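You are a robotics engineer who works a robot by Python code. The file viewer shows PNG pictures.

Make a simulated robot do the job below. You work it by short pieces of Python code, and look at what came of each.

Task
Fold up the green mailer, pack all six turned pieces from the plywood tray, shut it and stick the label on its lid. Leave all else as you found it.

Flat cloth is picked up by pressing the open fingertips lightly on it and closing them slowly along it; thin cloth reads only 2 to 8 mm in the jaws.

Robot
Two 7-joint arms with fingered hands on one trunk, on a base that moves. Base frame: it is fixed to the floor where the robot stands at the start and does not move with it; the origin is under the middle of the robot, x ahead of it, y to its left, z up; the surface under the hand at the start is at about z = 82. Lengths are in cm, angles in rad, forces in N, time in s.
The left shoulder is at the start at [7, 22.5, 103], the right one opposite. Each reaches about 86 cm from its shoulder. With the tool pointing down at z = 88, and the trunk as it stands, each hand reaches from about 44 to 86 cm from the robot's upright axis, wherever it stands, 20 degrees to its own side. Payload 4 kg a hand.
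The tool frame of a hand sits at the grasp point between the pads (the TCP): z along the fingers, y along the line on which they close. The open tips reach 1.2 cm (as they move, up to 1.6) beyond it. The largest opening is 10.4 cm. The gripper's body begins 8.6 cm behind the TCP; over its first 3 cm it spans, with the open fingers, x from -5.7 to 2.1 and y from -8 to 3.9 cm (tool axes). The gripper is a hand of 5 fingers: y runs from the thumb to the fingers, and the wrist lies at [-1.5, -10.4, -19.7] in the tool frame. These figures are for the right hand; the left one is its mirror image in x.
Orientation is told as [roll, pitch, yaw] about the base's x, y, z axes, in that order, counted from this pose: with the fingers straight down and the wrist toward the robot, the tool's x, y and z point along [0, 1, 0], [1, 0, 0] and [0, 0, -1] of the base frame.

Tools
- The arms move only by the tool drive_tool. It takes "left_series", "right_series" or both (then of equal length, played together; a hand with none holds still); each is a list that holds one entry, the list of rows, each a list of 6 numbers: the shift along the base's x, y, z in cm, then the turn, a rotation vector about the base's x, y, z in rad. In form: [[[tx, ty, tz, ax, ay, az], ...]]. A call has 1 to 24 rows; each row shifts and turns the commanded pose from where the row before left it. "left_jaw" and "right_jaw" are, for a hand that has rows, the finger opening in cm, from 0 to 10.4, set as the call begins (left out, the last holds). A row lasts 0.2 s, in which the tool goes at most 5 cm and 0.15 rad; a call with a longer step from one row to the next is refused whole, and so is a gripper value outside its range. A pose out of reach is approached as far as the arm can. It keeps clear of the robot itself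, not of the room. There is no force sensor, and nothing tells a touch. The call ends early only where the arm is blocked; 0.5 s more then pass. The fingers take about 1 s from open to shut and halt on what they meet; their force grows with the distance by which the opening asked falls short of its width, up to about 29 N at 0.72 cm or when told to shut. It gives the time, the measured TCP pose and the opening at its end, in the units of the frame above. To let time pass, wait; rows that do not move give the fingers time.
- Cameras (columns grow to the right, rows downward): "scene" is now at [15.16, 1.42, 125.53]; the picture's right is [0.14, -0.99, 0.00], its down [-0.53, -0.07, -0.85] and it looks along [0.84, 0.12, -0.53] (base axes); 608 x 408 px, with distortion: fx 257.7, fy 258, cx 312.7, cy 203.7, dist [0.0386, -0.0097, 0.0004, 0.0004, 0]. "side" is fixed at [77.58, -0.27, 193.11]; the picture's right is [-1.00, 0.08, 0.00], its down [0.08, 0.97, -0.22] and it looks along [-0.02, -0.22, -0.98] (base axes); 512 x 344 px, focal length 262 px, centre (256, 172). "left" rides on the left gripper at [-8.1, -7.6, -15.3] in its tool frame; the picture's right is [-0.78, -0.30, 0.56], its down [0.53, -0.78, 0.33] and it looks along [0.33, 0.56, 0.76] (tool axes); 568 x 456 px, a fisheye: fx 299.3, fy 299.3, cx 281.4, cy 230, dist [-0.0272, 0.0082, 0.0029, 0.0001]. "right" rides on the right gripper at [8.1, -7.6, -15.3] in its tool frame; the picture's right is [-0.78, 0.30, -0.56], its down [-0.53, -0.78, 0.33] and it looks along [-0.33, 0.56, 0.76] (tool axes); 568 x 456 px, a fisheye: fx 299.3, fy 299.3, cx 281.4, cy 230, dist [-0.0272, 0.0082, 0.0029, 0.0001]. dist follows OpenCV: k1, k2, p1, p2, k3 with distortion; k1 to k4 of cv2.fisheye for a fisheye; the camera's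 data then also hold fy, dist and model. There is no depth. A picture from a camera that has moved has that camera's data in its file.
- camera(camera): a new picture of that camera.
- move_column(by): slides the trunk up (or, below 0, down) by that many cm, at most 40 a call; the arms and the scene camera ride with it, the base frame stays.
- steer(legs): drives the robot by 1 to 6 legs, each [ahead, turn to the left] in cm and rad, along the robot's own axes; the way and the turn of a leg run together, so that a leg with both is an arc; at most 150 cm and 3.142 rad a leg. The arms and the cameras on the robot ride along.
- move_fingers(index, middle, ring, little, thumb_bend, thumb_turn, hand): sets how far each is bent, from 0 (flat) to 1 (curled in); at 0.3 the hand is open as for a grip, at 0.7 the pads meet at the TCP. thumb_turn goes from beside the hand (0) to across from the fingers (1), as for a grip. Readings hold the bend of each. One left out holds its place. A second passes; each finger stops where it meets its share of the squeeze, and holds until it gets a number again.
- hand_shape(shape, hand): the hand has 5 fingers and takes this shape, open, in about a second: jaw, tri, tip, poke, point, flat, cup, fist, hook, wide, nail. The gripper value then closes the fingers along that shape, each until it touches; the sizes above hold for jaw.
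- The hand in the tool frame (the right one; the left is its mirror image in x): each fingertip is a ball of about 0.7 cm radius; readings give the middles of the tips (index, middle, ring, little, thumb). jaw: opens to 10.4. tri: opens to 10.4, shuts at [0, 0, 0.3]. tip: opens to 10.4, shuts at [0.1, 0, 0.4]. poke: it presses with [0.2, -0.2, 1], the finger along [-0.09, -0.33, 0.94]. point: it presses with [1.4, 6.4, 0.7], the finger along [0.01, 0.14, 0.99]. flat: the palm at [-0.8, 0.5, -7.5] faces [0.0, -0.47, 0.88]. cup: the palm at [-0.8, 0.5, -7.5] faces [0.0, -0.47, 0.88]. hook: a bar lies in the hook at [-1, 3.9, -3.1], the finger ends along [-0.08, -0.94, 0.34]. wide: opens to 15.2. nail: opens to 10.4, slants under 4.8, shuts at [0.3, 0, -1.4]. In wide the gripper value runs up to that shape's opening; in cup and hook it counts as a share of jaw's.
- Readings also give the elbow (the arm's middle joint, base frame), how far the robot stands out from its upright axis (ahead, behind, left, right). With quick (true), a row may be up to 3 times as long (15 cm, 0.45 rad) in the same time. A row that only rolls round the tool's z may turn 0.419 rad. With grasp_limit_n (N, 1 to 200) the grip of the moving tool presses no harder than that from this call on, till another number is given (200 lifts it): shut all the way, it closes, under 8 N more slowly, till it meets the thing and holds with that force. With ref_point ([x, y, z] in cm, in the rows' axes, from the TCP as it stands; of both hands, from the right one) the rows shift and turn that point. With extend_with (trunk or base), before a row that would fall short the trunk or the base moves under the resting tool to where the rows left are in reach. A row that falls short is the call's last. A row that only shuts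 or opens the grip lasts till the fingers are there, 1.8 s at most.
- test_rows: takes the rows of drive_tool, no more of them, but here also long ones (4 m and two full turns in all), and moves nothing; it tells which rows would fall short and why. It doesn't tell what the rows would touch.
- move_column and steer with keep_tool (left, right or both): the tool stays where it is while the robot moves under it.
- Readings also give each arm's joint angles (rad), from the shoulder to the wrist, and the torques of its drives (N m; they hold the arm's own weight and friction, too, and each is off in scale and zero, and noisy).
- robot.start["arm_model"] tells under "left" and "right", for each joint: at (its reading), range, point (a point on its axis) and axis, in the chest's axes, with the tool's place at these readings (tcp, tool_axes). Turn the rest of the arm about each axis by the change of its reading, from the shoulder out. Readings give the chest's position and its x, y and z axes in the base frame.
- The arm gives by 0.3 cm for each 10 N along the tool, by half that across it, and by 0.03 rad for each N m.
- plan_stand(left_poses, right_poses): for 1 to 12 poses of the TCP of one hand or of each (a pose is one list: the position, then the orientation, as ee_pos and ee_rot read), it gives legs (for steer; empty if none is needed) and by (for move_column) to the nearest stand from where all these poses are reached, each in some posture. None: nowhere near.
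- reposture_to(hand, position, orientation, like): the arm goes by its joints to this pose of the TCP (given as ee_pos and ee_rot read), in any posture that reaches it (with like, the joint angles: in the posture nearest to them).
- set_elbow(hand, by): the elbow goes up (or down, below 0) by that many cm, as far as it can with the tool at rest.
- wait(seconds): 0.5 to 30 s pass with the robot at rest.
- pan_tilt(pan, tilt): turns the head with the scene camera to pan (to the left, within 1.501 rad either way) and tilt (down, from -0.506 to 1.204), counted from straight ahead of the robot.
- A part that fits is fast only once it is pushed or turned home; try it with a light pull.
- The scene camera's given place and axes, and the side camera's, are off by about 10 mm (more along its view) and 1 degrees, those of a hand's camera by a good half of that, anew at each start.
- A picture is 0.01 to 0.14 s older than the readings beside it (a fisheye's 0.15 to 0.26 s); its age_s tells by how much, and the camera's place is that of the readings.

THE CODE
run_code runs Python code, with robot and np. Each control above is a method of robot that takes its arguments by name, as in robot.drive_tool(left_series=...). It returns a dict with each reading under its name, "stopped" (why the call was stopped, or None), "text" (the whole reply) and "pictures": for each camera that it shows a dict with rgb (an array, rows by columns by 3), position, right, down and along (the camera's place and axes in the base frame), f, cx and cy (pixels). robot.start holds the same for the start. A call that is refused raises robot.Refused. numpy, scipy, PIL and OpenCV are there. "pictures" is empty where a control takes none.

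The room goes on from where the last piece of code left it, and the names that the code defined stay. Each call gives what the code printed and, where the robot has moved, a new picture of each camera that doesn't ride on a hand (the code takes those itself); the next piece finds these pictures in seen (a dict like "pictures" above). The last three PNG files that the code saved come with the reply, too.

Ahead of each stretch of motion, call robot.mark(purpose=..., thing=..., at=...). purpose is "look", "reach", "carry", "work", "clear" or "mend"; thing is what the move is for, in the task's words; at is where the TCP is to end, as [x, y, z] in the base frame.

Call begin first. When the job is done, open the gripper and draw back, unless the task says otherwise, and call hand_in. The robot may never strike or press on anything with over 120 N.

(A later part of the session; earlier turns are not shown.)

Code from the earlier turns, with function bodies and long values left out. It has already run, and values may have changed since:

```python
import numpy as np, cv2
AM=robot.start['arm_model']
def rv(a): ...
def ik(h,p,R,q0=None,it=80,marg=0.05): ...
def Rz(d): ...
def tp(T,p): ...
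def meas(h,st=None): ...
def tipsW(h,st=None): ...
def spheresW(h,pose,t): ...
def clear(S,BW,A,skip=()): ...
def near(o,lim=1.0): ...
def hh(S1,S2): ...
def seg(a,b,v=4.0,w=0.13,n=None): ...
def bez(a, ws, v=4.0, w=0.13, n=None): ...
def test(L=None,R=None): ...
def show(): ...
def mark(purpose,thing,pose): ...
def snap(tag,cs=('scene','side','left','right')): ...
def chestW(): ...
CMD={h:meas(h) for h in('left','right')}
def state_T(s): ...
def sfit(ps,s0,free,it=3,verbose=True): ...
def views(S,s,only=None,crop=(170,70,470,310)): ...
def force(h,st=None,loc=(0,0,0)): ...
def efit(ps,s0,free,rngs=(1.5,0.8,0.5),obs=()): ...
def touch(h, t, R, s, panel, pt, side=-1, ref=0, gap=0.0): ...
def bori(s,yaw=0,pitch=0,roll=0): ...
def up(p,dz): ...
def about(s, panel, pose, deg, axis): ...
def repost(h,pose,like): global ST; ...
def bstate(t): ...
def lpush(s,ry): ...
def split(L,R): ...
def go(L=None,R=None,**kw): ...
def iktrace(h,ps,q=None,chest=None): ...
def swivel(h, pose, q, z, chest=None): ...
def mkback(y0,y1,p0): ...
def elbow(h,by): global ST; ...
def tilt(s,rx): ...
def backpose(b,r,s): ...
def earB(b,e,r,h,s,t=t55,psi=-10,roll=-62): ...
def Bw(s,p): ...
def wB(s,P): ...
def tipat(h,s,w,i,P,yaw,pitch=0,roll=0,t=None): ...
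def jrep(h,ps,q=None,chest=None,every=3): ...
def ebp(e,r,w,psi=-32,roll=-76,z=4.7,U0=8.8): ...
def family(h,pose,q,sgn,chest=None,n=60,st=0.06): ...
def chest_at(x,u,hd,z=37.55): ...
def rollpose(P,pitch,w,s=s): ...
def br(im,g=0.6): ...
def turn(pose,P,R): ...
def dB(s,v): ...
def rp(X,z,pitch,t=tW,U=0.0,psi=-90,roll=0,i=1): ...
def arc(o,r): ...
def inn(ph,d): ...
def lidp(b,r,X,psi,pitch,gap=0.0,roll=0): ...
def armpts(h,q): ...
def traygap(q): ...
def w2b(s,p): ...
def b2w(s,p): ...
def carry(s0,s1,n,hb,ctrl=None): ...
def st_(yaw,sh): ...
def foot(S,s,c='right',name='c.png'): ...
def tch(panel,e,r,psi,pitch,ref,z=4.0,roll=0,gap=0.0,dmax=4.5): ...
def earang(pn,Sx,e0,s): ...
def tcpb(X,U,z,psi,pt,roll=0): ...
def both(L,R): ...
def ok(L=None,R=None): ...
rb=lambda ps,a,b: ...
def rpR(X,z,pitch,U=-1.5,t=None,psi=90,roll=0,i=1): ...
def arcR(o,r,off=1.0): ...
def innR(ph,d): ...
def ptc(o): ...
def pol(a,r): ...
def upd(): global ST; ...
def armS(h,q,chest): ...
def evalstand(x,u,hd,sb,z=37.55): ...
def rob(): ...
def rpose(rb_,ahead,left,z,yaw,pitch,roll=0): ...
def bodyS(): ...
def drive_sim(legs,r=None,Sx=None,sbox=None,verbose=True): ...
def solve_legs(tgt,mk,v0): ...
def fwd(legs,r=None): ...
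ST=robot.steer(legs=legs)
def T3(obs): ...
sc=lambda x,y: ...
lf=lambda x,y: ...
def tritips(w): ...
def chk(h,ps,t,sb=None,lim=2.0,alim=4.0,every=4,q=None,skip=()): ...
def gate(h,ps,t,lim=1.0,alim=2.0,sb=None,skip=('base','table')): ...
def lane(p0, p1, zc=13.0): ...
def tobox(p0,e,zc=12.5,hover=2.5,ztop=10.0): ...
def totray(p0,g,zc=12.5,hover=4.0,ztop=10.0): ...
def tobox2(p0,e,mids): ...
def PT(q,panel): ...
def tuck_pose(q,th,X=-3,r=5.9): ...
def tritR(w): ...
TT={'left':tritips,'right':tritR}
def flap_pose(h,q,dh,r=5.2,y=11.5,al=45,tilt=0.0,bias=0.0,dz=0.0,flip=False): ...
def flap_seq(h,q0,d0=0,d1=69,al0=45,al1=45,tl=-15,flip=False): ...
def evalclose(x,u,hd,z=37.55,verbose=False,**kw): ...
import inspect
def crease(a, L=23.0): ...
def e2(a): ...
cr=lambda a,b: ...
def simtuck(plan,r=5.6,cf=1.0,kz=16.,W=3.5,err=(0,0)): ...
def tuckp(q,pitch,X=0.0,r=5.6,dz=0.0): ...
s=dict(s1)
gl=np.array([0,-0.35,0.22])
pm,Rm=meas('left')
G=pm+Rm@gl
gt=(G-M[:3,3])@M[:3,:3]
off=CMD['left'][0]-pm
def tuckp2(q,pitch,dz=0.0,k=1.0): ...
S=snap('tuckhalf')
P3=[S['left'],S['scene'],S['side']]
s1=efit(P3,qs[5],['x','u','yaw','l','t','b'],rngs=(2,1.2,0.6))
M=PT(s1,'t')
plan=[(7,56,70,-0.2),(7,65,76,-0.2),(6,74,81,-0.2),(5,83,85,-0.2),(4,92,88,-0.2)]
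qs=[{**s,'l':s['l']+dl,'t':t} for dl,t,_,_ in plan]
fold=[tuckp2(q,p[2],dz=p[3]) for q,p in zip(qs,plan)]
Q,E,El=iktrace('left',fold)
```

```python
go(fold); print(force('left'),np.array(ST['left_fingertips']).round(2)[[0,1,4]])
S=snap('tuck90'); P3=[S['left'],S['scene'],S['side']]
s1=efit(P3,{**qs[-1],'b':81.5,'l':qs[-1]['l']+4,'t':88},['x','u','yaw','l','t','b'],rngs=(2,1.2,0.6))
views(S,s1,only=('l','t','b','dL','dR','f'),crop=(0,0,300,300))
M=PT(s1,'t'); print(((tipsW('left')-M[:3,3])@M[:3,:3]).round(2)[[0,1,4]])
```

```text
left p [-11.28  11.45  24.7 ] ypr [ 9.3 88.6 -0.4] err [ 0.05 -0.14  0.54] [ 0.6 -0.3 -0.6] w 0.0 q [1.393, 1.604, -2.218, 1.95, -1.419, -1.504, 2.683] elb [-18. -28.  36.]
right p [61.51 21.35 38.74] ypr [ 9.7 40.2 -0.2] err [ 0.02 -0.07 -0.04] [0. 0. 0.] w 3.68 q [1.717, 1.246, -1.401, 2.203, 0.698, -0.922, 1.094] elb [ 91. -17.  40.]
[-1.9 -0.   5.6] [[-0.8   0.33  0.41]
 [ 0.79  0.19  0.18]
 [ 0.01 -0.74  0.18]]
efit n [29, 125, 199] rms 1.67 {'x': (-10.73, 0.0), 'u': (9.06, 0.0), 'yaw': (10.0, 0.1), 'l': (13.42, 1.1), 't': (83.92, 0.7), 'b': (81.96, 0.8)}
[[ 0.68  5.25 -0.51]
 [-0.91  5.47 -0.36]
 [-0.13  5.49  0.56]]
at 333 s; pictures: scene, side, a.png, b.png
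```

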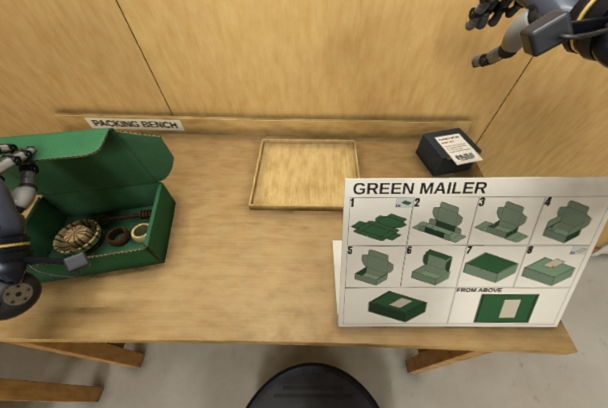

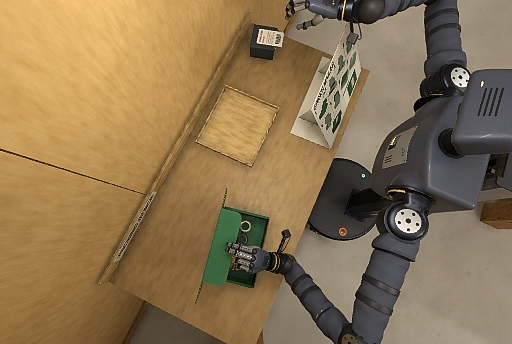

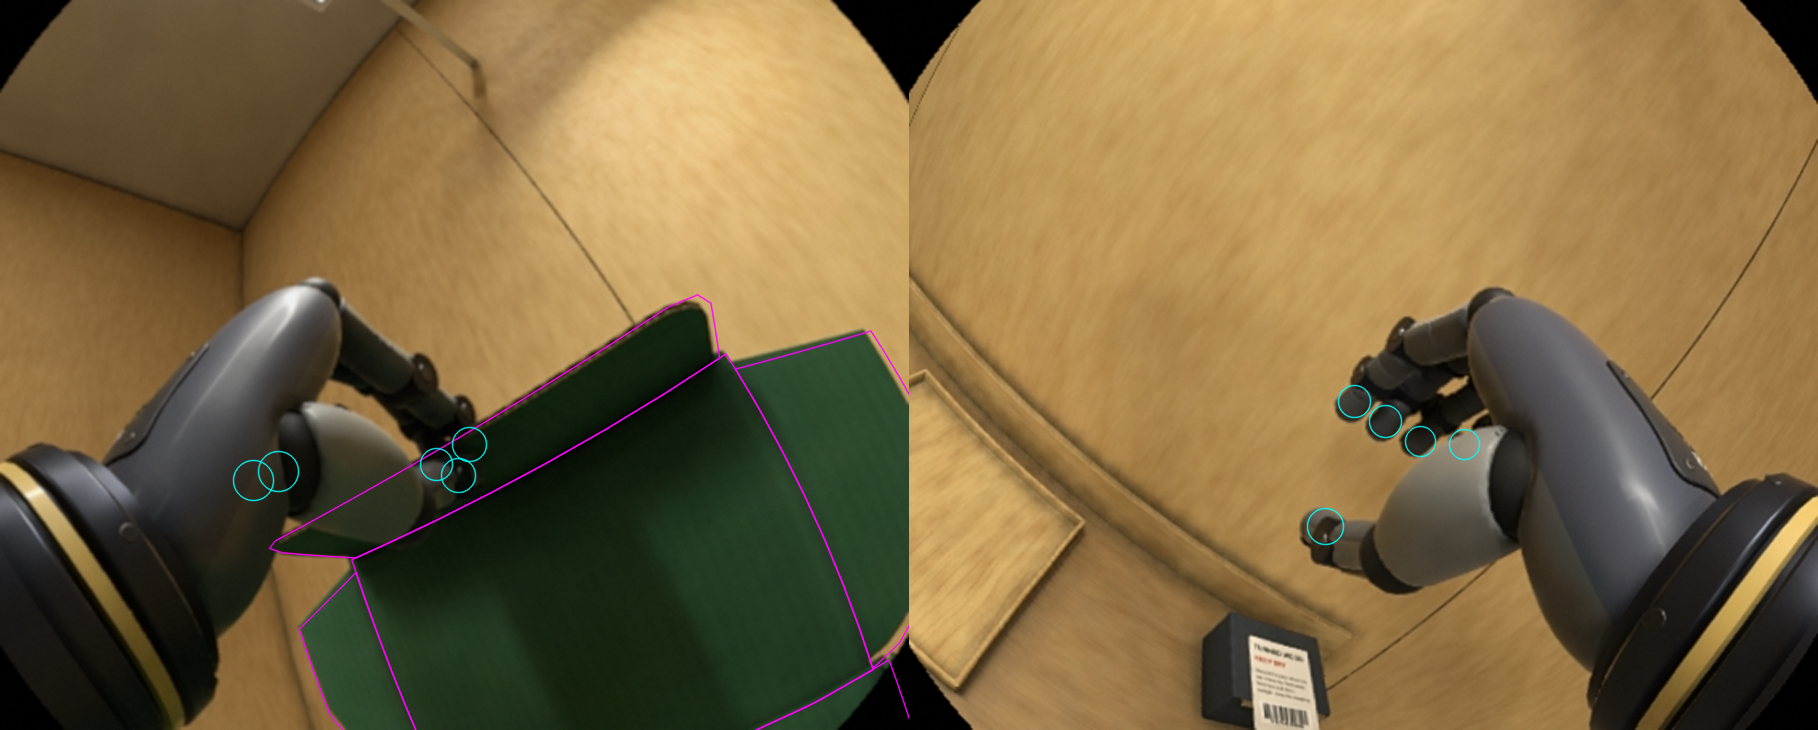

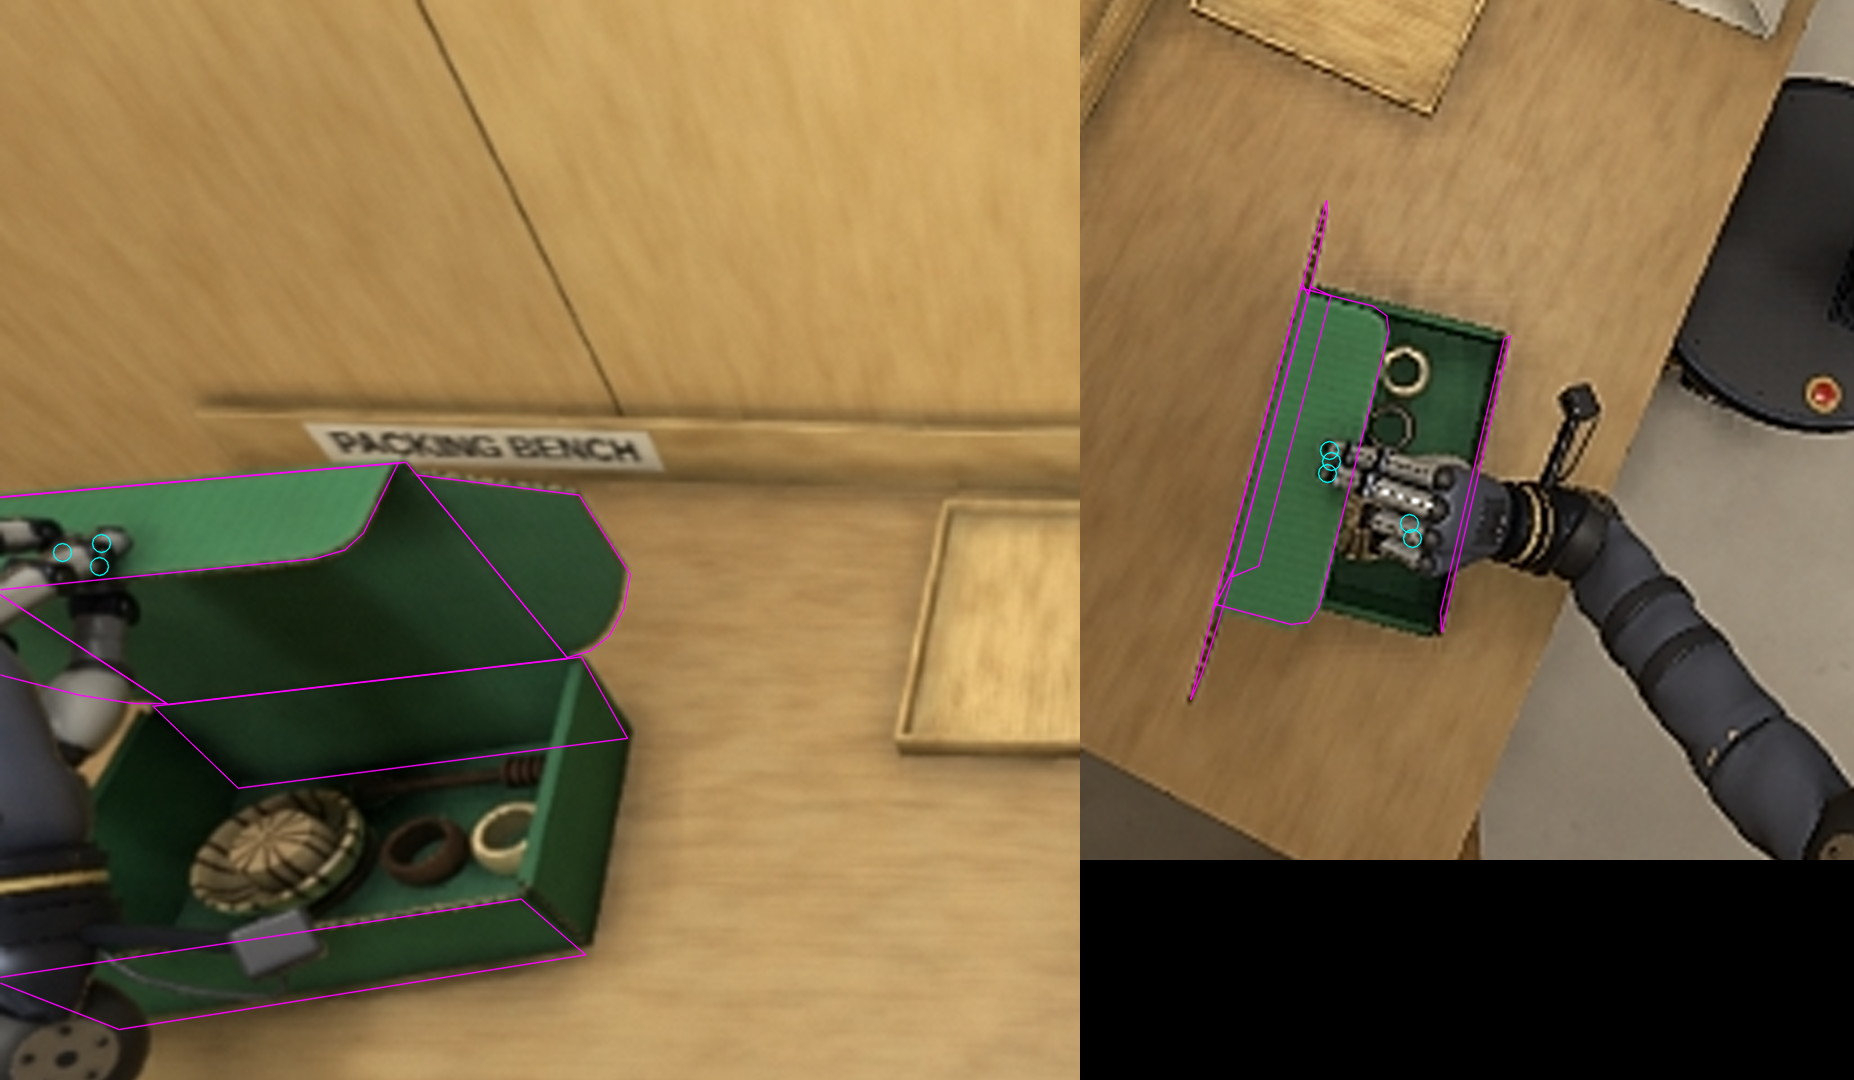

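```python
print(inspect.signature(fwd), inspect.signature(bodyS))
sB={**s1,'b':82.5,'l':5,'t':47}
def flap_pose(h,q,dh,r=5.3,y=11.3,al=30,tilt=0.0,bias=0.0,dz=0.0,back=0.0):
    S_='R' if h=='right' else 'L'; sg=1 if h=='right' else -1
    P=tp(PT(q,'d'+S_),[sg*r,y,-0.15]); M=PT({**q,'d'+S_:dh},'d'+S_)[:3,:3]
    er,ey,no=sg*M[:,0],M[:,1],-M[:,2]; a=np.radians(al)
    z=-(np.cos(a)*er+np.sin(a)*ey); R=np.array([np.cross(no,z),no,z]).T
    Xb=state_T(q)[:3,0]; R=rv(Xb*np.radians(tilt))@R
    return (P-R@[0,-0.25,0.25+back]-sg*Xb*bias+[0,0,dz],R)
def th(q): return 180-q['b']-q['l']
def wth(q,t): return {**q,'l':180-q['b']-t}
def fullseq(h,q0,al=30,tl=-15,d0=12,d1=70,A=(60,30),Bp=(0,45),isA=None):
    isA=(h=='right') if isA is None else isA; sg=1 if h=='right' else -1; T=TT[h](0.2); out=[]
    out.append((flap_pose(h,q0,d0,al=al,back=4),q0,'pre'))
    for d in(0,20,40,60,78,94):
        q={**q0,'dL':d,'dR':d}; out.append((flap_pose(h,q,d0+(d1-d0)*(d/94)**0.85,al=al),q,'fold'))
    for k in(1,2,3):
        q=wth({**q0,'dL':93,'dR':93},92-15*k); out.append((flap_pose(h,q,d1,al=al,tilt=tl*k/3),q,'swing'))
    q=wth({**q0,'dL':90,'dR':90},47); p=flap_pose(h,q,d1,al=al,tilt=tl,back=5); out.append((p,q,'back'))
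    if isA:
        R=bori(q,sg*A[0],A[1]); c=touch(h,T,R,q,'l',(sg*1.5,10.5),ref=0)
        for x in bez(p,[(Bw(q,(sg*24,-10,18)),p[1]),(Bw(q,(sg*16,3,30)),R),up(c,3)],v=6,w=0.25): out.append((x,q,'mv'))
        for t in(47,35,24,12,0): q=wth({**q,'t':47 if t>30 else 95},t); out.append((touch(h,T,R,q,'l',(sg*1.5,10.5),ref=0),q,'lid'))
    else:
        R=bori(q,sg*Bp[0],Bp[1]); q=wth(q,35); c=touch(h,T,R,q,'t',(0,4.5),ref=4)
        for x in bez(p,[(Bw(q,(sg*12,-18,17)),p[1]),(Bw(q,(sg*3,-15,24)),R),up(c,2)],v=6,w=0.25): out.append((x,q,'mv'))
        for t,tt in((35,47),(33,75),(29,100),(24,102)): q=wth({**q,'t':tt},t); out.append((touch(h,T,R,q,'t',(0,4.5),ref=4),q,'tuck'))
    return out
def lowq(h,pose,ch):
    o,C=ch; best=[]
    for qi in([0.9,0.6,-0.4,1.6,0.3,-0.8,0.3],[1.19,0.53,-0.61,2.1,0.54,-1.58,0.7],[1.0,0.7,-0.8,1.5,-0.8,-1.2,0.5],[1.0,0.7,-0.8,1.5,1.2,-1.2,0.0]):
        q,e1,e2,pts=ik(h,C.T@(pose[0]-o),C.T@pose[1],np.array(qi),marg=0.01)
        if e1<0.1 and e2<0.01: best.append(q)
    return best
ch=chest_at(-2,-45,10)
for h in('left','right'):
    sq=fullseq(h,sB)
    for q in lowq(h,sq[0][0],ch): print(h,q.round(2))
print(rob(),chestW()[0])
```

```text
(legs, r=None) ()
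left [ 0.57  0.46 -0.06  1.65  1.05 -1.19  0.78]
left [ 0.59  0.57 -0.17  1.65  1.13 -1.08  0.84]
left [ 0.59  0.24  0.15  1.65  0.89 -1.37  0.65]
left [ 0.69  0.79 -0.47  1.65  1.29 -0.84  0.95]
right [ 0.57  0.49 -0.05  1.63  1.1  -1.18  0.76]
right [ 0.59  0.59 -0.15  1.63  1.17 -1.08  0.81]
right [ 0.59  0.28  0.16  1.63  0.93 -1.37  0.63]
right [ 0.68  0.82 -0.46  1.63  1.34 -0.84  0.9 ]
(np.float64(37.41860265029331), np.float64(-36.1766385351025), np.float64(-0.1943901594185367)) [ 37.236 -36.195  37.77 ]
at 333 s; pictures: none, as the robot has not moved
```

```python
def evalfull(x,u,hd,z=37.7,verbose=False,qi=[0.59,0.5,-0.1,1.65,1.1,-1.1,0.8],Ah='right',**kw):
    ch=chest_at(x,u,hd,z); rep=[]; SS={}
    for h in('left','right'):
        sq=fullseq(h,sB,isA=(h==Ah),**kw); ps=[];idx=[]
        for i,(p,q,tag) in enumerate(sq):
            ps+=[p] if i==0 else seg(sq[i-1][0],p,v=3,w=0.12); idx.append(len(ps)-1)
        Q,E,El=iktrace(h,ps,np.array(qi),ch); Q,E,El=Q[idx],E[idx],El[idx]; lo,hi=np.array(AM[h]['range']).T
        mg=np.minimum(Q-lo,hi-Q); i,j=np.unravel_index(mg.argmin(),mg.shape); w={}; SS[h]=[]
        for k,(p,q,tag) in enumerate(sq):
            Sx=np.vstack([spheresW(h,p,TT[h](0.3)),armS(h,Q[k],ch)]); SS[h].append(Sx)
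            skip={'fold':('dL','dR'),'swing':('dL','dR'),'lid':('l',),'tuck':('t',)}.get(tag,())
            for n,v in clear(Sx,state_T(q),q,skip).items():
                if v[0]<(7 if n=='card' else 1.0) and (n not in w or v[0]<w[n][0]): w[n]=(round(float(v[0]),1),v[1],k)
            if verbose: print('   ',h,k,tag,wB(q,p[0]).round(1),Q[k].round(2),El[k].round(0),E[k].round(1))
        rep.append((h[0],'mg',round(mg.min(),2),'row',int(i),'q',int(j+1),'e',round(E.max(),1),w))
    print((x,u,hd,z),kw,*rep,'hh',min(hh(a,b) for a,b in zip(SS['left'][:10],SS['right'][:10])),min(hh(a,b) for a,b in zip(SS['left'][-4:],[SS['right'][-4],SS['right'][-4],SS['right'][-3],SS['right'][-3]])))
evalfull(-2,-45,10,verbose=True)
for st_ in[(-1,-50,10),(0,-54,10),(-5,-50,10)]: evalfull(*st_)
```

```text
left 0 pre [-20.8   9.8  21.1] [ 0.58  0.51 -0.11  1.65  1.09 -1.13  0.81] [-44. -28.  15.] 0.0
    left 1 fold [-17.4  10.5  19.1] [ 0.57  0.45 -0.17  1.64  1.02 -1.08  0.83] [-42. -27.  14.] 0.0
    left 2 fold [-17.2   8.6  19.2] [ 0.44  0.4  -0.17  1.9   0.59 -1.11  1.22] [-40. -30.  11.] 0.0
    left 3 fold [-16.3   6.9  19.2] [ 0.37  0.29 -0.2   2.05  0.22 -1.23  1.45] [-37. -30.   9.] 0.0
    left 4 fold [-15.    5.6  19.3] [ 0.35  0.16 -0.29  2.12 -0.13 -1.35  1.61] [-32. -30.   8.] 0.0
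    left 5 fold [-13.4   4.9  19.3] [ 0.35  0.04 -0.39  2.11 -0.43 -1.45  1.72] [-28. -29.   7.] 0.0
    left 6 fold [-11.9   4.7  19.3] [ 0.37 -0.06 -0.47  2.04 -0.66 -1.53  1.82] [-25. -28.   8.] 0.0
    left 7 swing [-12.    1.8  17.6] [ 0.18  0.03 -0.56  2.11 -0.82 -1.33  2.03] [-27. -35.   6.] 0.0
    left 8 swing [-12.   -0.5  15.3] [ 0.03  0.11 -0.61  2.08 -1.06 -1.14  2.33] [-28. -40.   5.] 0.0
    left 9 swing [-12.   -2.1  12.4] [-0.05  0.17 -0.65  1.96 -1.38 -1.03  2.72] [-30. -43.   5.] 0.0
    left 10 back [-13.8  -6.9  12.7] [-0.18  0.24 -0.66  2.09 -1.42 -1.05  2.74] [-31. -47.   6.] 0.0
    left 11 mv [-12.2 -11.6  15.2] [-0.28  0.26 -0.74  2.25 -1.47 -1.09  2.55] [-31. -51.   6.] 0.0
    left 12 mv [-10.3 -13.6  17.2] [-0.29  0.27 -0.81  2.36 -1.45 -1.08  2.21] [-31. -51.   6.] 0.0
    left 13 mv [ -8.5 -14.2  18.7] [-0.26  0.24 -0.86  2.42 -1.37 -1.08  1.85] [-30. -50.   6.] 0.0
    left 14 mv [ -6.6 -14.2  19.9] [-0.2   0.19 -0.91  2.46 -1.26 -1.12  1.47] [-29. -48.   5.] 0.0
    left 15 mv [ -4.8 -13.5  20.8] [-0.1   0.11 -0.94  2.47 -1.14 -1.19  1.11] [-27. -45.   5.] 0.0
    left 16 mv [ -2.6 -12.1  21.3] [ 0.02  0.03 -0.95  2.43 -1.02 -1.29  0.79] [-25. -40.   5.] 0.0
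    left 17 mv [ 0.  -8.4 20.2] [ 0.15 -0.04 -0.92  2.28 -0.92 -1.32  0.64] [-24. -36.   5.] 0.0
    left 18 tuck [ 0.  -8.4 18.2] [ 0.11 -0.   -0.92  2.25 -0.94 -1.27  0.7 ] [-25. -37.   5.] 0.0
    left 19 tuck [ 0.  -8.1 15.5] [ 0.08  0.04 -0.92  2.21 -0.97 -1.21  0.79] [-26. -38.   5.] 0.0
    left 20 tuck [ 0.  -8.  13.1] [ 0.06  0.07 -0.92  2.16 -1.   -1.17  0.87] [-27. -39.   5.] 0.0
    left 21 tuck [ 0.  -8.3 11.4] [ 0.03  0.09 -0.93  2.13 -1.04 -1.14  0.93] [-27. -40.   5.] 0.0
    right 0 pre [20.8  9.8 21.1] [ 0.58  0.54 -0.09  1.62  1.13 -1.14  0.78] [ 32. -14.  15.] 0.0
    right 1 fold [17.4 10.5 19.1] [ 0.56  0.47 -0.15  1.62  1.05 -1.08  0.8 ] [ 30. -14.  14.] 0.0
    right 2 fold [17.2  8.6 19.2] [ 0.43  0.43 -0.14  1.89  0.64 -1.1   1.2 ] [ 30. -18.  11.] 0.0
    right 3 fold [16.3  6.9 19.2] [ 0.36  0.32 -0.17  2.05  0.26 -1.21  1.44] [ 27. -20.   9.] 0.0
    right 4 fold [15.   5.6 19.3] [ 0.34  0.19 -0.26  2.12 -0.09 -1.34  1.59] [ 23. -21.   8.] 0.0
    right 5 fold [13.4  4.9 19.3] [ 0.34  0.07 -0.36  2.12 -0.39 -1.45  1.71] [ 18. -21.   7.] 0.0
    right 6 fold [11.9  4.7 19.3] [ 0.36 -0.02 -0.44  2.06 -0.62 -1.53  1.8 ] [ 15. -21.   7.] 0.0
    right 7 swing [12.   1.8 17.6] [ 0.17  0.06 -0.52  2.13 -0.78 -1.31  2.01] [ 19. -27.   5.] 0.0
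    right 8 swing [12.  -0.5 15.3] [ 0.01  0.13 -0.57  2.1  -1.03 -1.1   2.31] [ 22. -32.   5.] 0.0
    right 9 swing [12.  -2.1 12.4] [-0.08  0.17 -0.6   1.98 -1.37 -0.98  2.72] [ 24. -35.   5.] 0.0
    right 10 back [13.8 -6.9 12.7] [-0.22  0.25 -0.6   2.11 -1.41 -1.    2.75] [ 27. -38.   6.] 0.0
    right 11 mv [17.5 -7.2 15.8] [-0.25  0.45 -0.5   2.26 -1.25 -0.9   2.64] [ 33. -38.   8.] 0.0
    right 12 mv [18.4 -6.4 18. ] [-0.22  0.65 -0.44  2.31 -1.11 -0.78  2.56] [ 39. -35.  11.] 0.0
    right 13 mv [18.3 -5.3 19.7] [-0.15  0.83 -0.41  2.31 -0.98 -0.65  2.49] [ 43. -32.  15.] 0.0
    right 14 mv [17.8 -4.1 21.1] [-0.04  1.   -0.43  2.29 -0.86 -0.52  2.43] [ 46. -28.  19.] 0.0
    right 15 mv [16.9 -2.8 22.2] [ 0.16  1.13 -0.53  2.24 -0.72 -0.36  2.32] [ 47. -25.  23.] 0.0
    right 16 mv [15.6 -1.4 23.1] [ 0.52  1.21 -0.8   2.16 -0.52 -0.2   2.14] [ 48. -21.  27.] 0.0
    right 17 mv [13.8  0.  23.6] [ 1.11  1.23 -1.33  2.07 -0.26 -0.08  1.9 ] [ 47. -17.  32.] 0.0
    right 18 mv [11.4  1.5 23.6] [ 1.64  1.11 -1.85  1.96 -0.16  0.03  1.83] [ 44. -13.  38.] 0.0
    right 19 mv [ 7.4  3.1 22.4] [ 1.84  0.89 -2.07  1.83 -0.18  0.12  1.85] [39. -9. 43.] 0.0
    right 20 mv [ 2.8  4.  19.5] [ 1.8   0.73 -2.08  1.75 -0.19  0.09  1.84] [35. -6. 43.] 0.0
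    right 21 lid [ 2.8  4.  16.5] [ 1.69  0.73 -2.03  1.73 -0.22  0.07  1.79] [35. -5. 40.] 0.0
    right 22 lid [ 2.8  2.1 15. ] [ 1.65  0.76 -2.02  1.79 -0.24  0.03  1.77] [36. -6. 39.] 0.0
    right 23 lid [ 2.8  0.9 13.4] [ 1.6   0.78 -2.    1.82 -0.26 -0.01  1.75] [36. -6. 38.] 0.0
    right 24 lid [ 2.8 -0.1 11.5] [ 1.53  0.79 -1.97  1.84 -0.29 -0.03  1.72] [37. -6. 36.] 0.0
    right 25 lid [ 2.8 -0.7  9.4] [ 1.44  0.8  -1.93  1.83 -0.32 -0.04  1.69] [37. -7. 34.] 0.0
(-2, -45, 10, 37.7) {} ('l', 'mg', np.float64(0.04), 'row', 15, 'q', 4, 'e', np.float64(0.0), {'dL': (0.7, 0, 0), 'f': (1.0, 3, 9), 'efL': (1.0, 3, 9), 'oL': (0.7, 3, 9), 'sL': (0.6, 3, 9), 't': (0.6, 4, 11), 'l': (0.9, 11, 21)}) ('r', 'mg', np.float64(0.2), 'row', 13, 'q', 4, 'e', np.float64(0.0), {'dR': (0.7, 0, 0), 'f': (1.0, 3, 9), 'efR': (1.0, 3, 9), 'oR': (0.7, 3, 9), 'sR': (0.6, 3, 9)}) hh (7.3, 21, 21) (6.1, 0, 14)
(-1, -50, 10, 37.7) {} ('l', 'mg', np.float64(0.14), 'row', 15, 'q', 4, 'e', np.float64(0.0), {'dL': (0.7, 0, 0), 'f': (1.0, 3, 9), 'efL': (1.0, 3, 9), 'oL': (0.7, 3, 9), 'sL': (0.6, 3, 9), 't': (0.6, 4, 11), 'l': (0.9, 11, 21)}) ('r', 'mg', np.float64(0.29), 'row', 9, 'q', 7, 'e', np.float64(0.0), {'dR': (0.7, 0, 0), 'f': (1.0, 3, 9), 'efR': (1.0, 3, 9), 'oR': (0.7, 3, 9), 'sR': (0.6, 3, 9)}) hh (7.3, 21, 21) (6.1, 0, 14)
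(0, -54, 10, 37.7) {} ('l', 'mg', np.float64(0.22), 'row', 14, 'q', 4, 'e', np.float64(0.0), {'dL': (0.7, 0, 0), 'f': (1.0, 3, 9), 'efL': (1.0, 3, 9), 'oL': (0.7, 3, 9), 'sL': (0.6, 3, 9), 't': (0.6, 4, 11), 'l': (0.9, 11, 21)}) ('r', 'mg', np.float64(0.28), 'row', 9, 'q', 7, 'e', np.float64(0.0), {'dR': (0.7, 0, 0), 'f': (1.0, 3, 9), 'efR': (1.0, 3, 9), 'oR': (0.7, 3, 9), 'sR': (0.6, 3, 9)}) hh (7.3, 21, 21) (6.1, 0, 14)
(-5, -50, 10, 37.7) {} ('l', 'mg', np.float64(0.21), 'row', 14, 'q', 4, 'e', np.float64(0.0), {'dL': (0.7, 0, 0), 'f': (1.0, 3, 9), 'efL': (1.0, 3, 9), 'oL': (0.7, 3, 9), 'sL': (0.6, 3, 9), 't': (0.6, 4, 11), 'l': (0.9, 11, 21)}) ('r', 'mg', np.float64(0.3), 'row', 10, 'q', 7, 'e', np.float64(0.0), {'dR': (0.7, 0, 0), 'f': (1.0, 3, 9), 'efR': (1.0, 3, 9), 'oR': (0.7, 3, 9), 'sR': (0.6, 3, 9)}) hh (7.3, 21, 21) (6.1, 0, 14)
at 333 s; pictures: none, as the robot has not moved
```

```python
s={**s,'x':s1['x'],'u':s1['u']}
more=[tuckp2({**s,'l':s['l']+2,'t':104},91,dz=-0.2)]
back=[tuckp2({**s,'l':s['l']+dl,'t':t},p) for dl,t,p in[(1,90,85),(0,76,78),(0,64,70),(-0.5,53,62)]]
pb=back[-1]; w1=(pb[0]-pb[1]@[0,0,4.0],pb[1])
r0=rob(); TL=rpose(r0,52,38,41,-8,52)
wd=seg(pb,w1,v=2)+bez(w1,[(w1[0]-w1[1]@[0,0,4]+[0,0,3],w1[1]),TL])
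q=chk('left',more+back,tritips(0.2),sb={**s,'t':100},lim=-9,every=9)
q=chk('left',wd,tritips(3.5),sb={**s,'t':47},lim=1.0,q=q)
mark('work','tuck flap of the mailer lid',more[-1])
go(more+back[:1]+back[1:],quiet=True)
mark('clear','tuck flap of the mailer lid',TL)
go([pb],lj=3.5,quiet=True)
go(wd)
S=snap('tuckdone'); P3=[S['left'],S['scene'],S['side']]
s1=efit(P3,{**s,'b':82.5,'l':5,'t':47},['x','u','yaw','l','t','b'],rngs=(2,1.2,0.6))
views(S,s1,only=('l','t','b','dL','dR','f'),crop=(0,0,300,300))
```

```text
0 [-11.3  12.5  23.1] [ 1.36  1.5  -2.26  1.86 -1.39 -1.62  2.69] e 0.0 elb [-18. -25.  36.] mg 0.31  
  4 [-11.6  14.7  28.5] [ 1.55  1.85 -1.88  2.17 -0.85 -0.67  2.26] e 0.0 elb [-18. -36.  37.] mg 0.35  
  0 [-11.3  13.   29.4] [ 1.55  1.91 -1.86  2.22 -0.83 -0.65  2.24] e 0.0 elb [-17. -38.  37.] mg 0.29 {'t': (0.9, 1)} 
  4 [-5.3 12.3 37.9] [ 1.29  1.97 -1.28  2.34 -0.19 -0.42  1.85] e 0.0 elb [-16. -39.  41.] mg 0.17  
  6 [-0.4 16.  41. ] [ 0.85  1.86 -0.71  2.24  0.31 -0.33  1.5 ] e 0.0 elb [-17. -34.  44.] mg 0.27  
left p [-0.47 15.98 40.96] ypr [-8.4 52.2 -0.2] err [-0.06  0.03 -0.04] [ 0.2 -0.2 -0.2] w 3.5 q [0.78, 1.883, -0.67, 2.238, 0.202, -0.312, 1.634] elb [-17. -34.  45.]
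right p [61.47 21.48 38.76] ypr [ 9.8 40.2 -0.2] err [-0.02  0.06 -0.02] [0.  0.  0.1] w 3.68 q [1.73, 1.246, -1.417, 2.204, 0.695, -0.918, 1.101] elb [ 91. -17.  40.]
efit n [24, 145, 140] rms 1.55 {'x': (-10.87, 0.0), 'u': (9.5, 0.0), 'yaw': (11.13, 0.1), 'l': (6.8, 0.8), 't': (43.88, 0.5), 'b': (81.43, 0.6)}
at 340 s; pictures: scene, side, a.png, b.png
```

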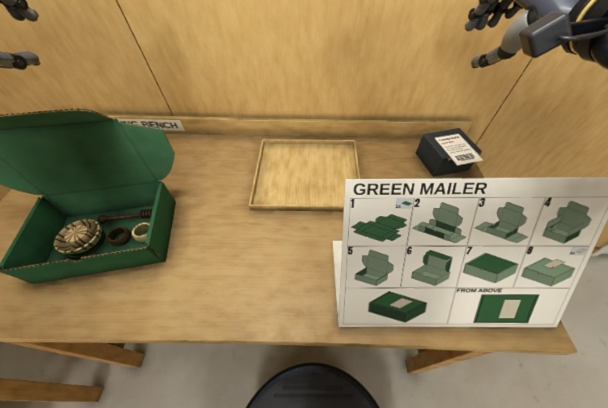

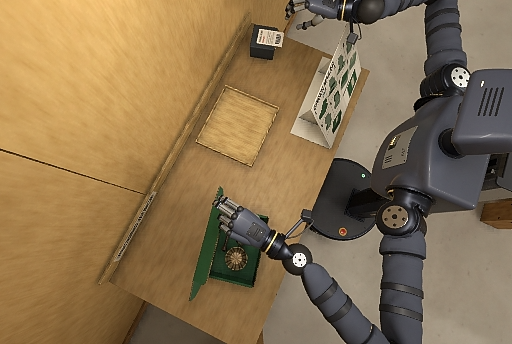

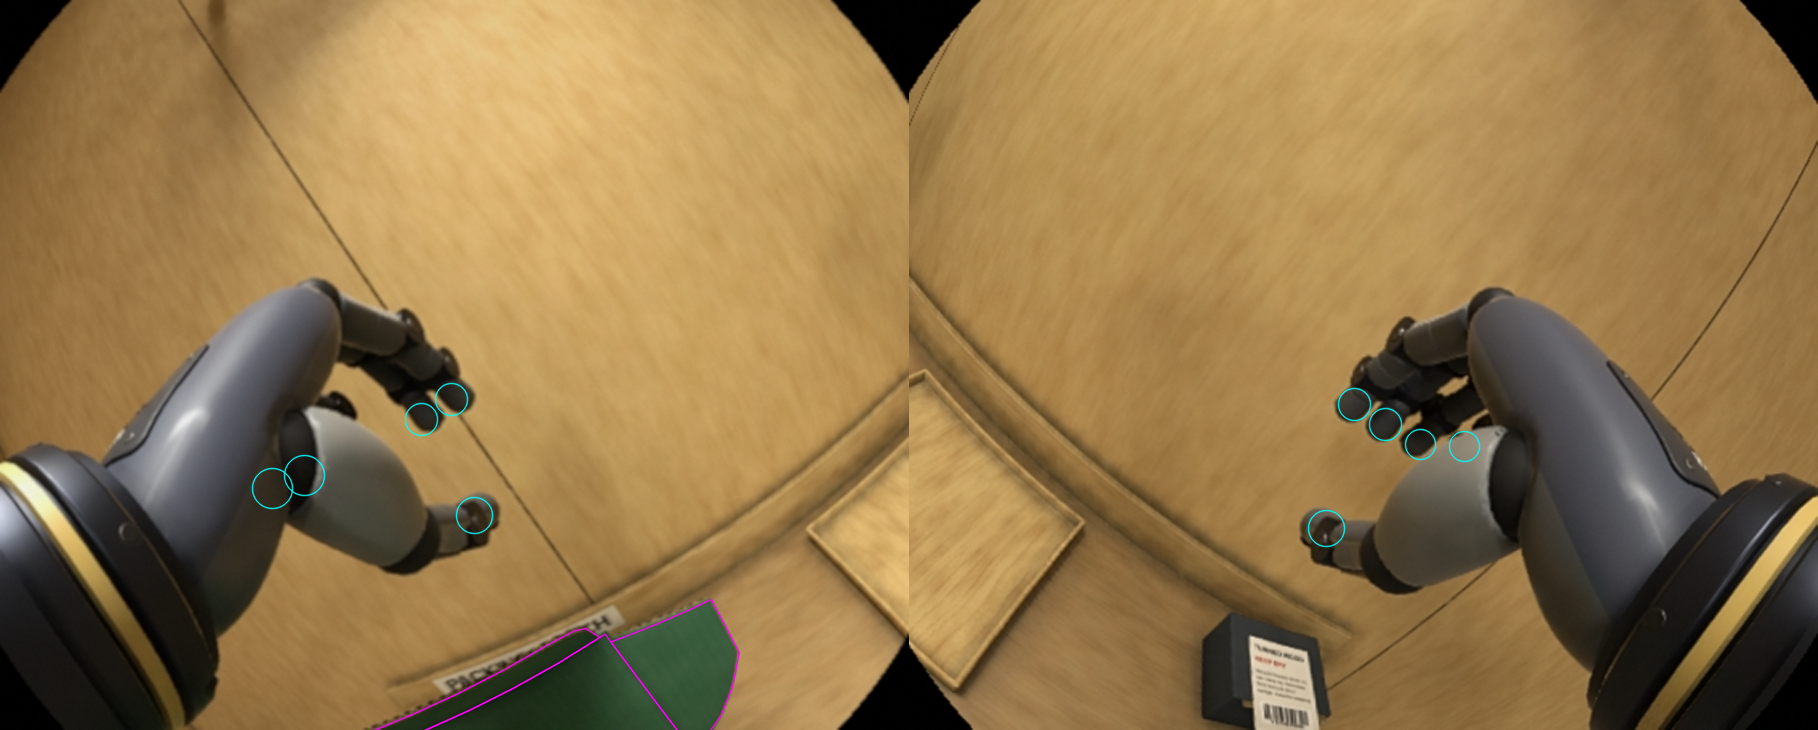

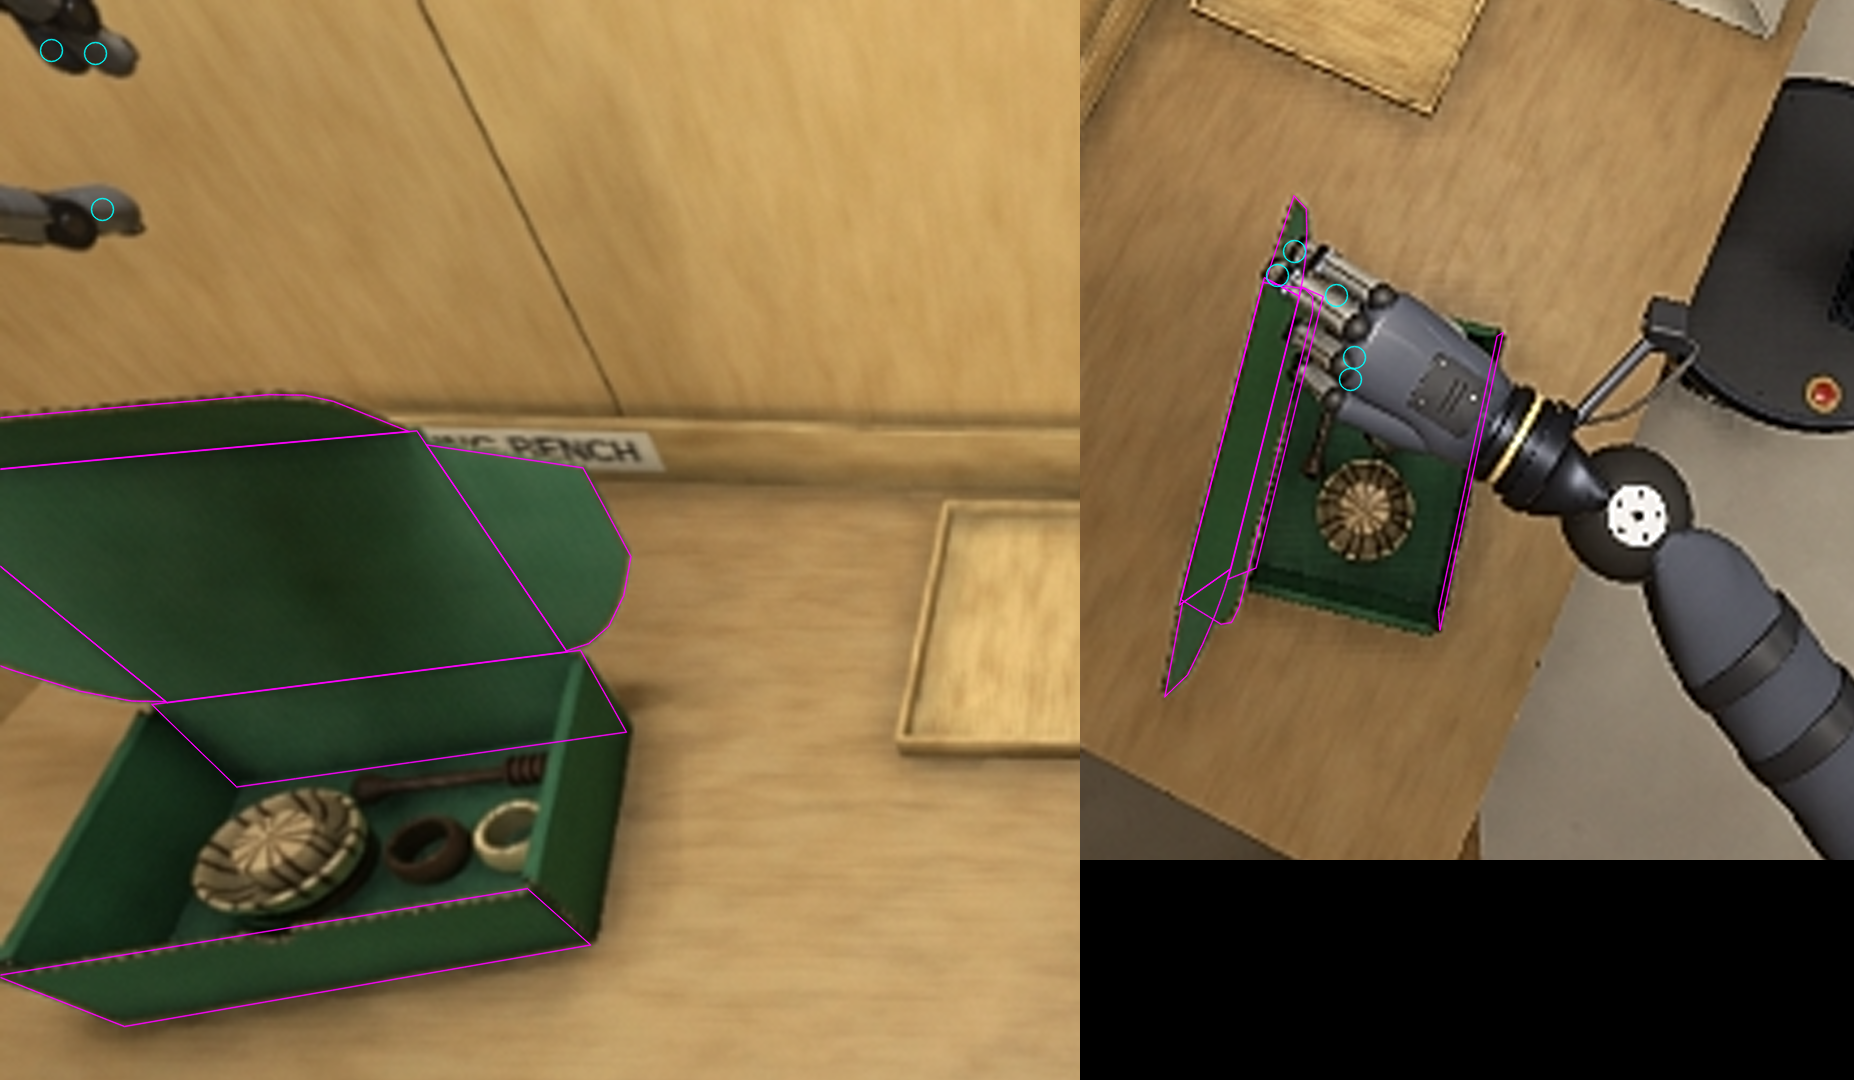

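```python
s=dict(s1); sB=dict(s)
for st_ in[(-2,-51,11),(-4,-51,11),(-3,-48,11)]: evalfull(*st_,tl=-20)
tgt=np.array([-3.5,-51,11.])
for d1 in(12,18,24):
    legs=solve_legs(tgt,lambda v:[[-d1,v[0]],[v[1],0],[0,v[2]]],[-1.3,-33,1.5]); drive_sim(legs)
print([l for l in ST['text'].split('\n') if l.startswith('stands')])
```

```text
(-2, -51, 11, 37.7) {'tl': -20} ('l', 'mg', np.float64(0.2), 'row', 14, 'q', 4, 'e', np.float64(0.0), {'dL': (0.7, 0, 0), 't': (0.7, 4, 11), 'l': (0.9, 11, 21)}) ('r', 'mg', np.float64(0.32), 'row', 12, 'q', 4, 'e', np.float64(0.0), {'dR': (0.7, 0, 0)}) hh (7.3, 21, 21) (6.1, 0, 14)
(-4, -51, 11, 37.7) {'tl': -20} ('l', 'mg', np.float64(0.24), 'row', 6, 'q', 2, 'e', np.float64(0.0), {'dL': (0.7, 0, 0), 't': (0.7, 4, 11), 'l': (0.9, 11, 21)}) ('r', 'mg', np.float64(0.32), 'row', 12, 'q', 4, 'e', np.float64(0.0), {'dR': (0.7, 0, 0)}) hh (7.3, 21, 21) (6.1, 0, 14)
(-3, -48, 11, 37.7) {'tl': -20} ('l', 'mg', np.float64(0.15), 'row', 14, 'q', 4, 'e', np.float64(0.0), {'dL': (0.7, 0, 0), 't': (0.7, 4, 11), 'l': (0.9, 11, 21)}) ('r', 'mg', np.float64(0.24), 'row', 12, 'q', 4, 'e', np.float64(0.0), {'dR': (0.7, 0, 0)}) hh (7.3, 21, 21) (6.1, 0, 14)
[[-12.0, -1.38], [-34.42, 0.0], [0.0, 1.58]] -> -3.5 -51.0 11.0 {'box': (8.3, 4, 2, -27), 'table': (33.0, 30, 0, -73), 'card': (7.3, 4, 0, -21)}
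[[-18.0, -1.48], [-29.96, 0.0], [0.0, 1.67]] -> -3.5 -51.0 11.0 {'box': (8.3, 4, 2, -28), 'table': (33.7, 30, 0, -50), 'card': (7.3, 4, 0, -18)}
[[-24.0, -1.58], [-25.54, 0.0], [0.0, 1.78]] -> -3.5 -51.0 11.0 {'box': (8.3, 4, 2, -27), 'table': (34.4, 30, 0, -48), 'card': (7.3, 4, 0, -18)}
['stands out: [61.5, 27.0, 61.6, 60.0]']
at 340 s; pictures: none, as the robot has not moved
```

```python
legs=solve_legs(tgt,lambda v:[[-13,v[0]],[v[1],0],[0,v[2]]],[-1.3,-33,1.5])
mark('reach','dust flaps of the mailer lid',flap_pose('right',s,12,back=8))
ST=robot.steer(legs=[[float(a),float(b)] for a,b in legs]); print(ST['stopped'],np.round(rob(),1))
for h in('left','right'): CMD[h]=meas(h)
ST=robot.hand_shape(shape='tri',hand='right'); show()
S=snap('closestand'); P3=[S['left'],S['right'],S['scene'],S['side']]
s1=sfit(P3,s,['x','u','yaw'],it=2)
s1=efit(P3,s1,['x','u','yaw','l','t'],rngs=(1.5,0.8,0.5))
views(S,s1,only=('l','t','b','dL','dR','f'),crop=(150,40,450,340))
```

```text
None [ -3.9 -50.9  10.4]
left p [-50.52  -6.7   40.95] ypr [ 2.2 52.2 -0.2] err [-0.01 -0.04  0.02] [0. 0. 0.] w 3.5 q [0.782, 1.883, -0.672, 2.236, 0.204, -0.311, 1.632] elb [-57. -59.  45.]
right p [ 9.35  9.85 38.76] ypr [20.3 40.1 -0.2] err [-0.04 -0.03  0.04] [0. 0. 0.] w 10.3 q [1.726, 1.248, -1.414, 2.204, 0.695, -0.918, 1.101] elb [ 45. -22.  40.]
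sfit 3243 -> 3038 {'x': -11.03, 'u': 9.37, 'yaw': 10.76}
efit n [28, 96, 193, 244] rms 1.52 {'x': (-10.92, 0.0), 'u': (9.25, 0.0), 'yaw': (10.76, 0.1), 'l': (5.92, 0.1), 't': (46.49, 0.3)}
at 350 s; pictures: scene, side, a.png, b.png
```

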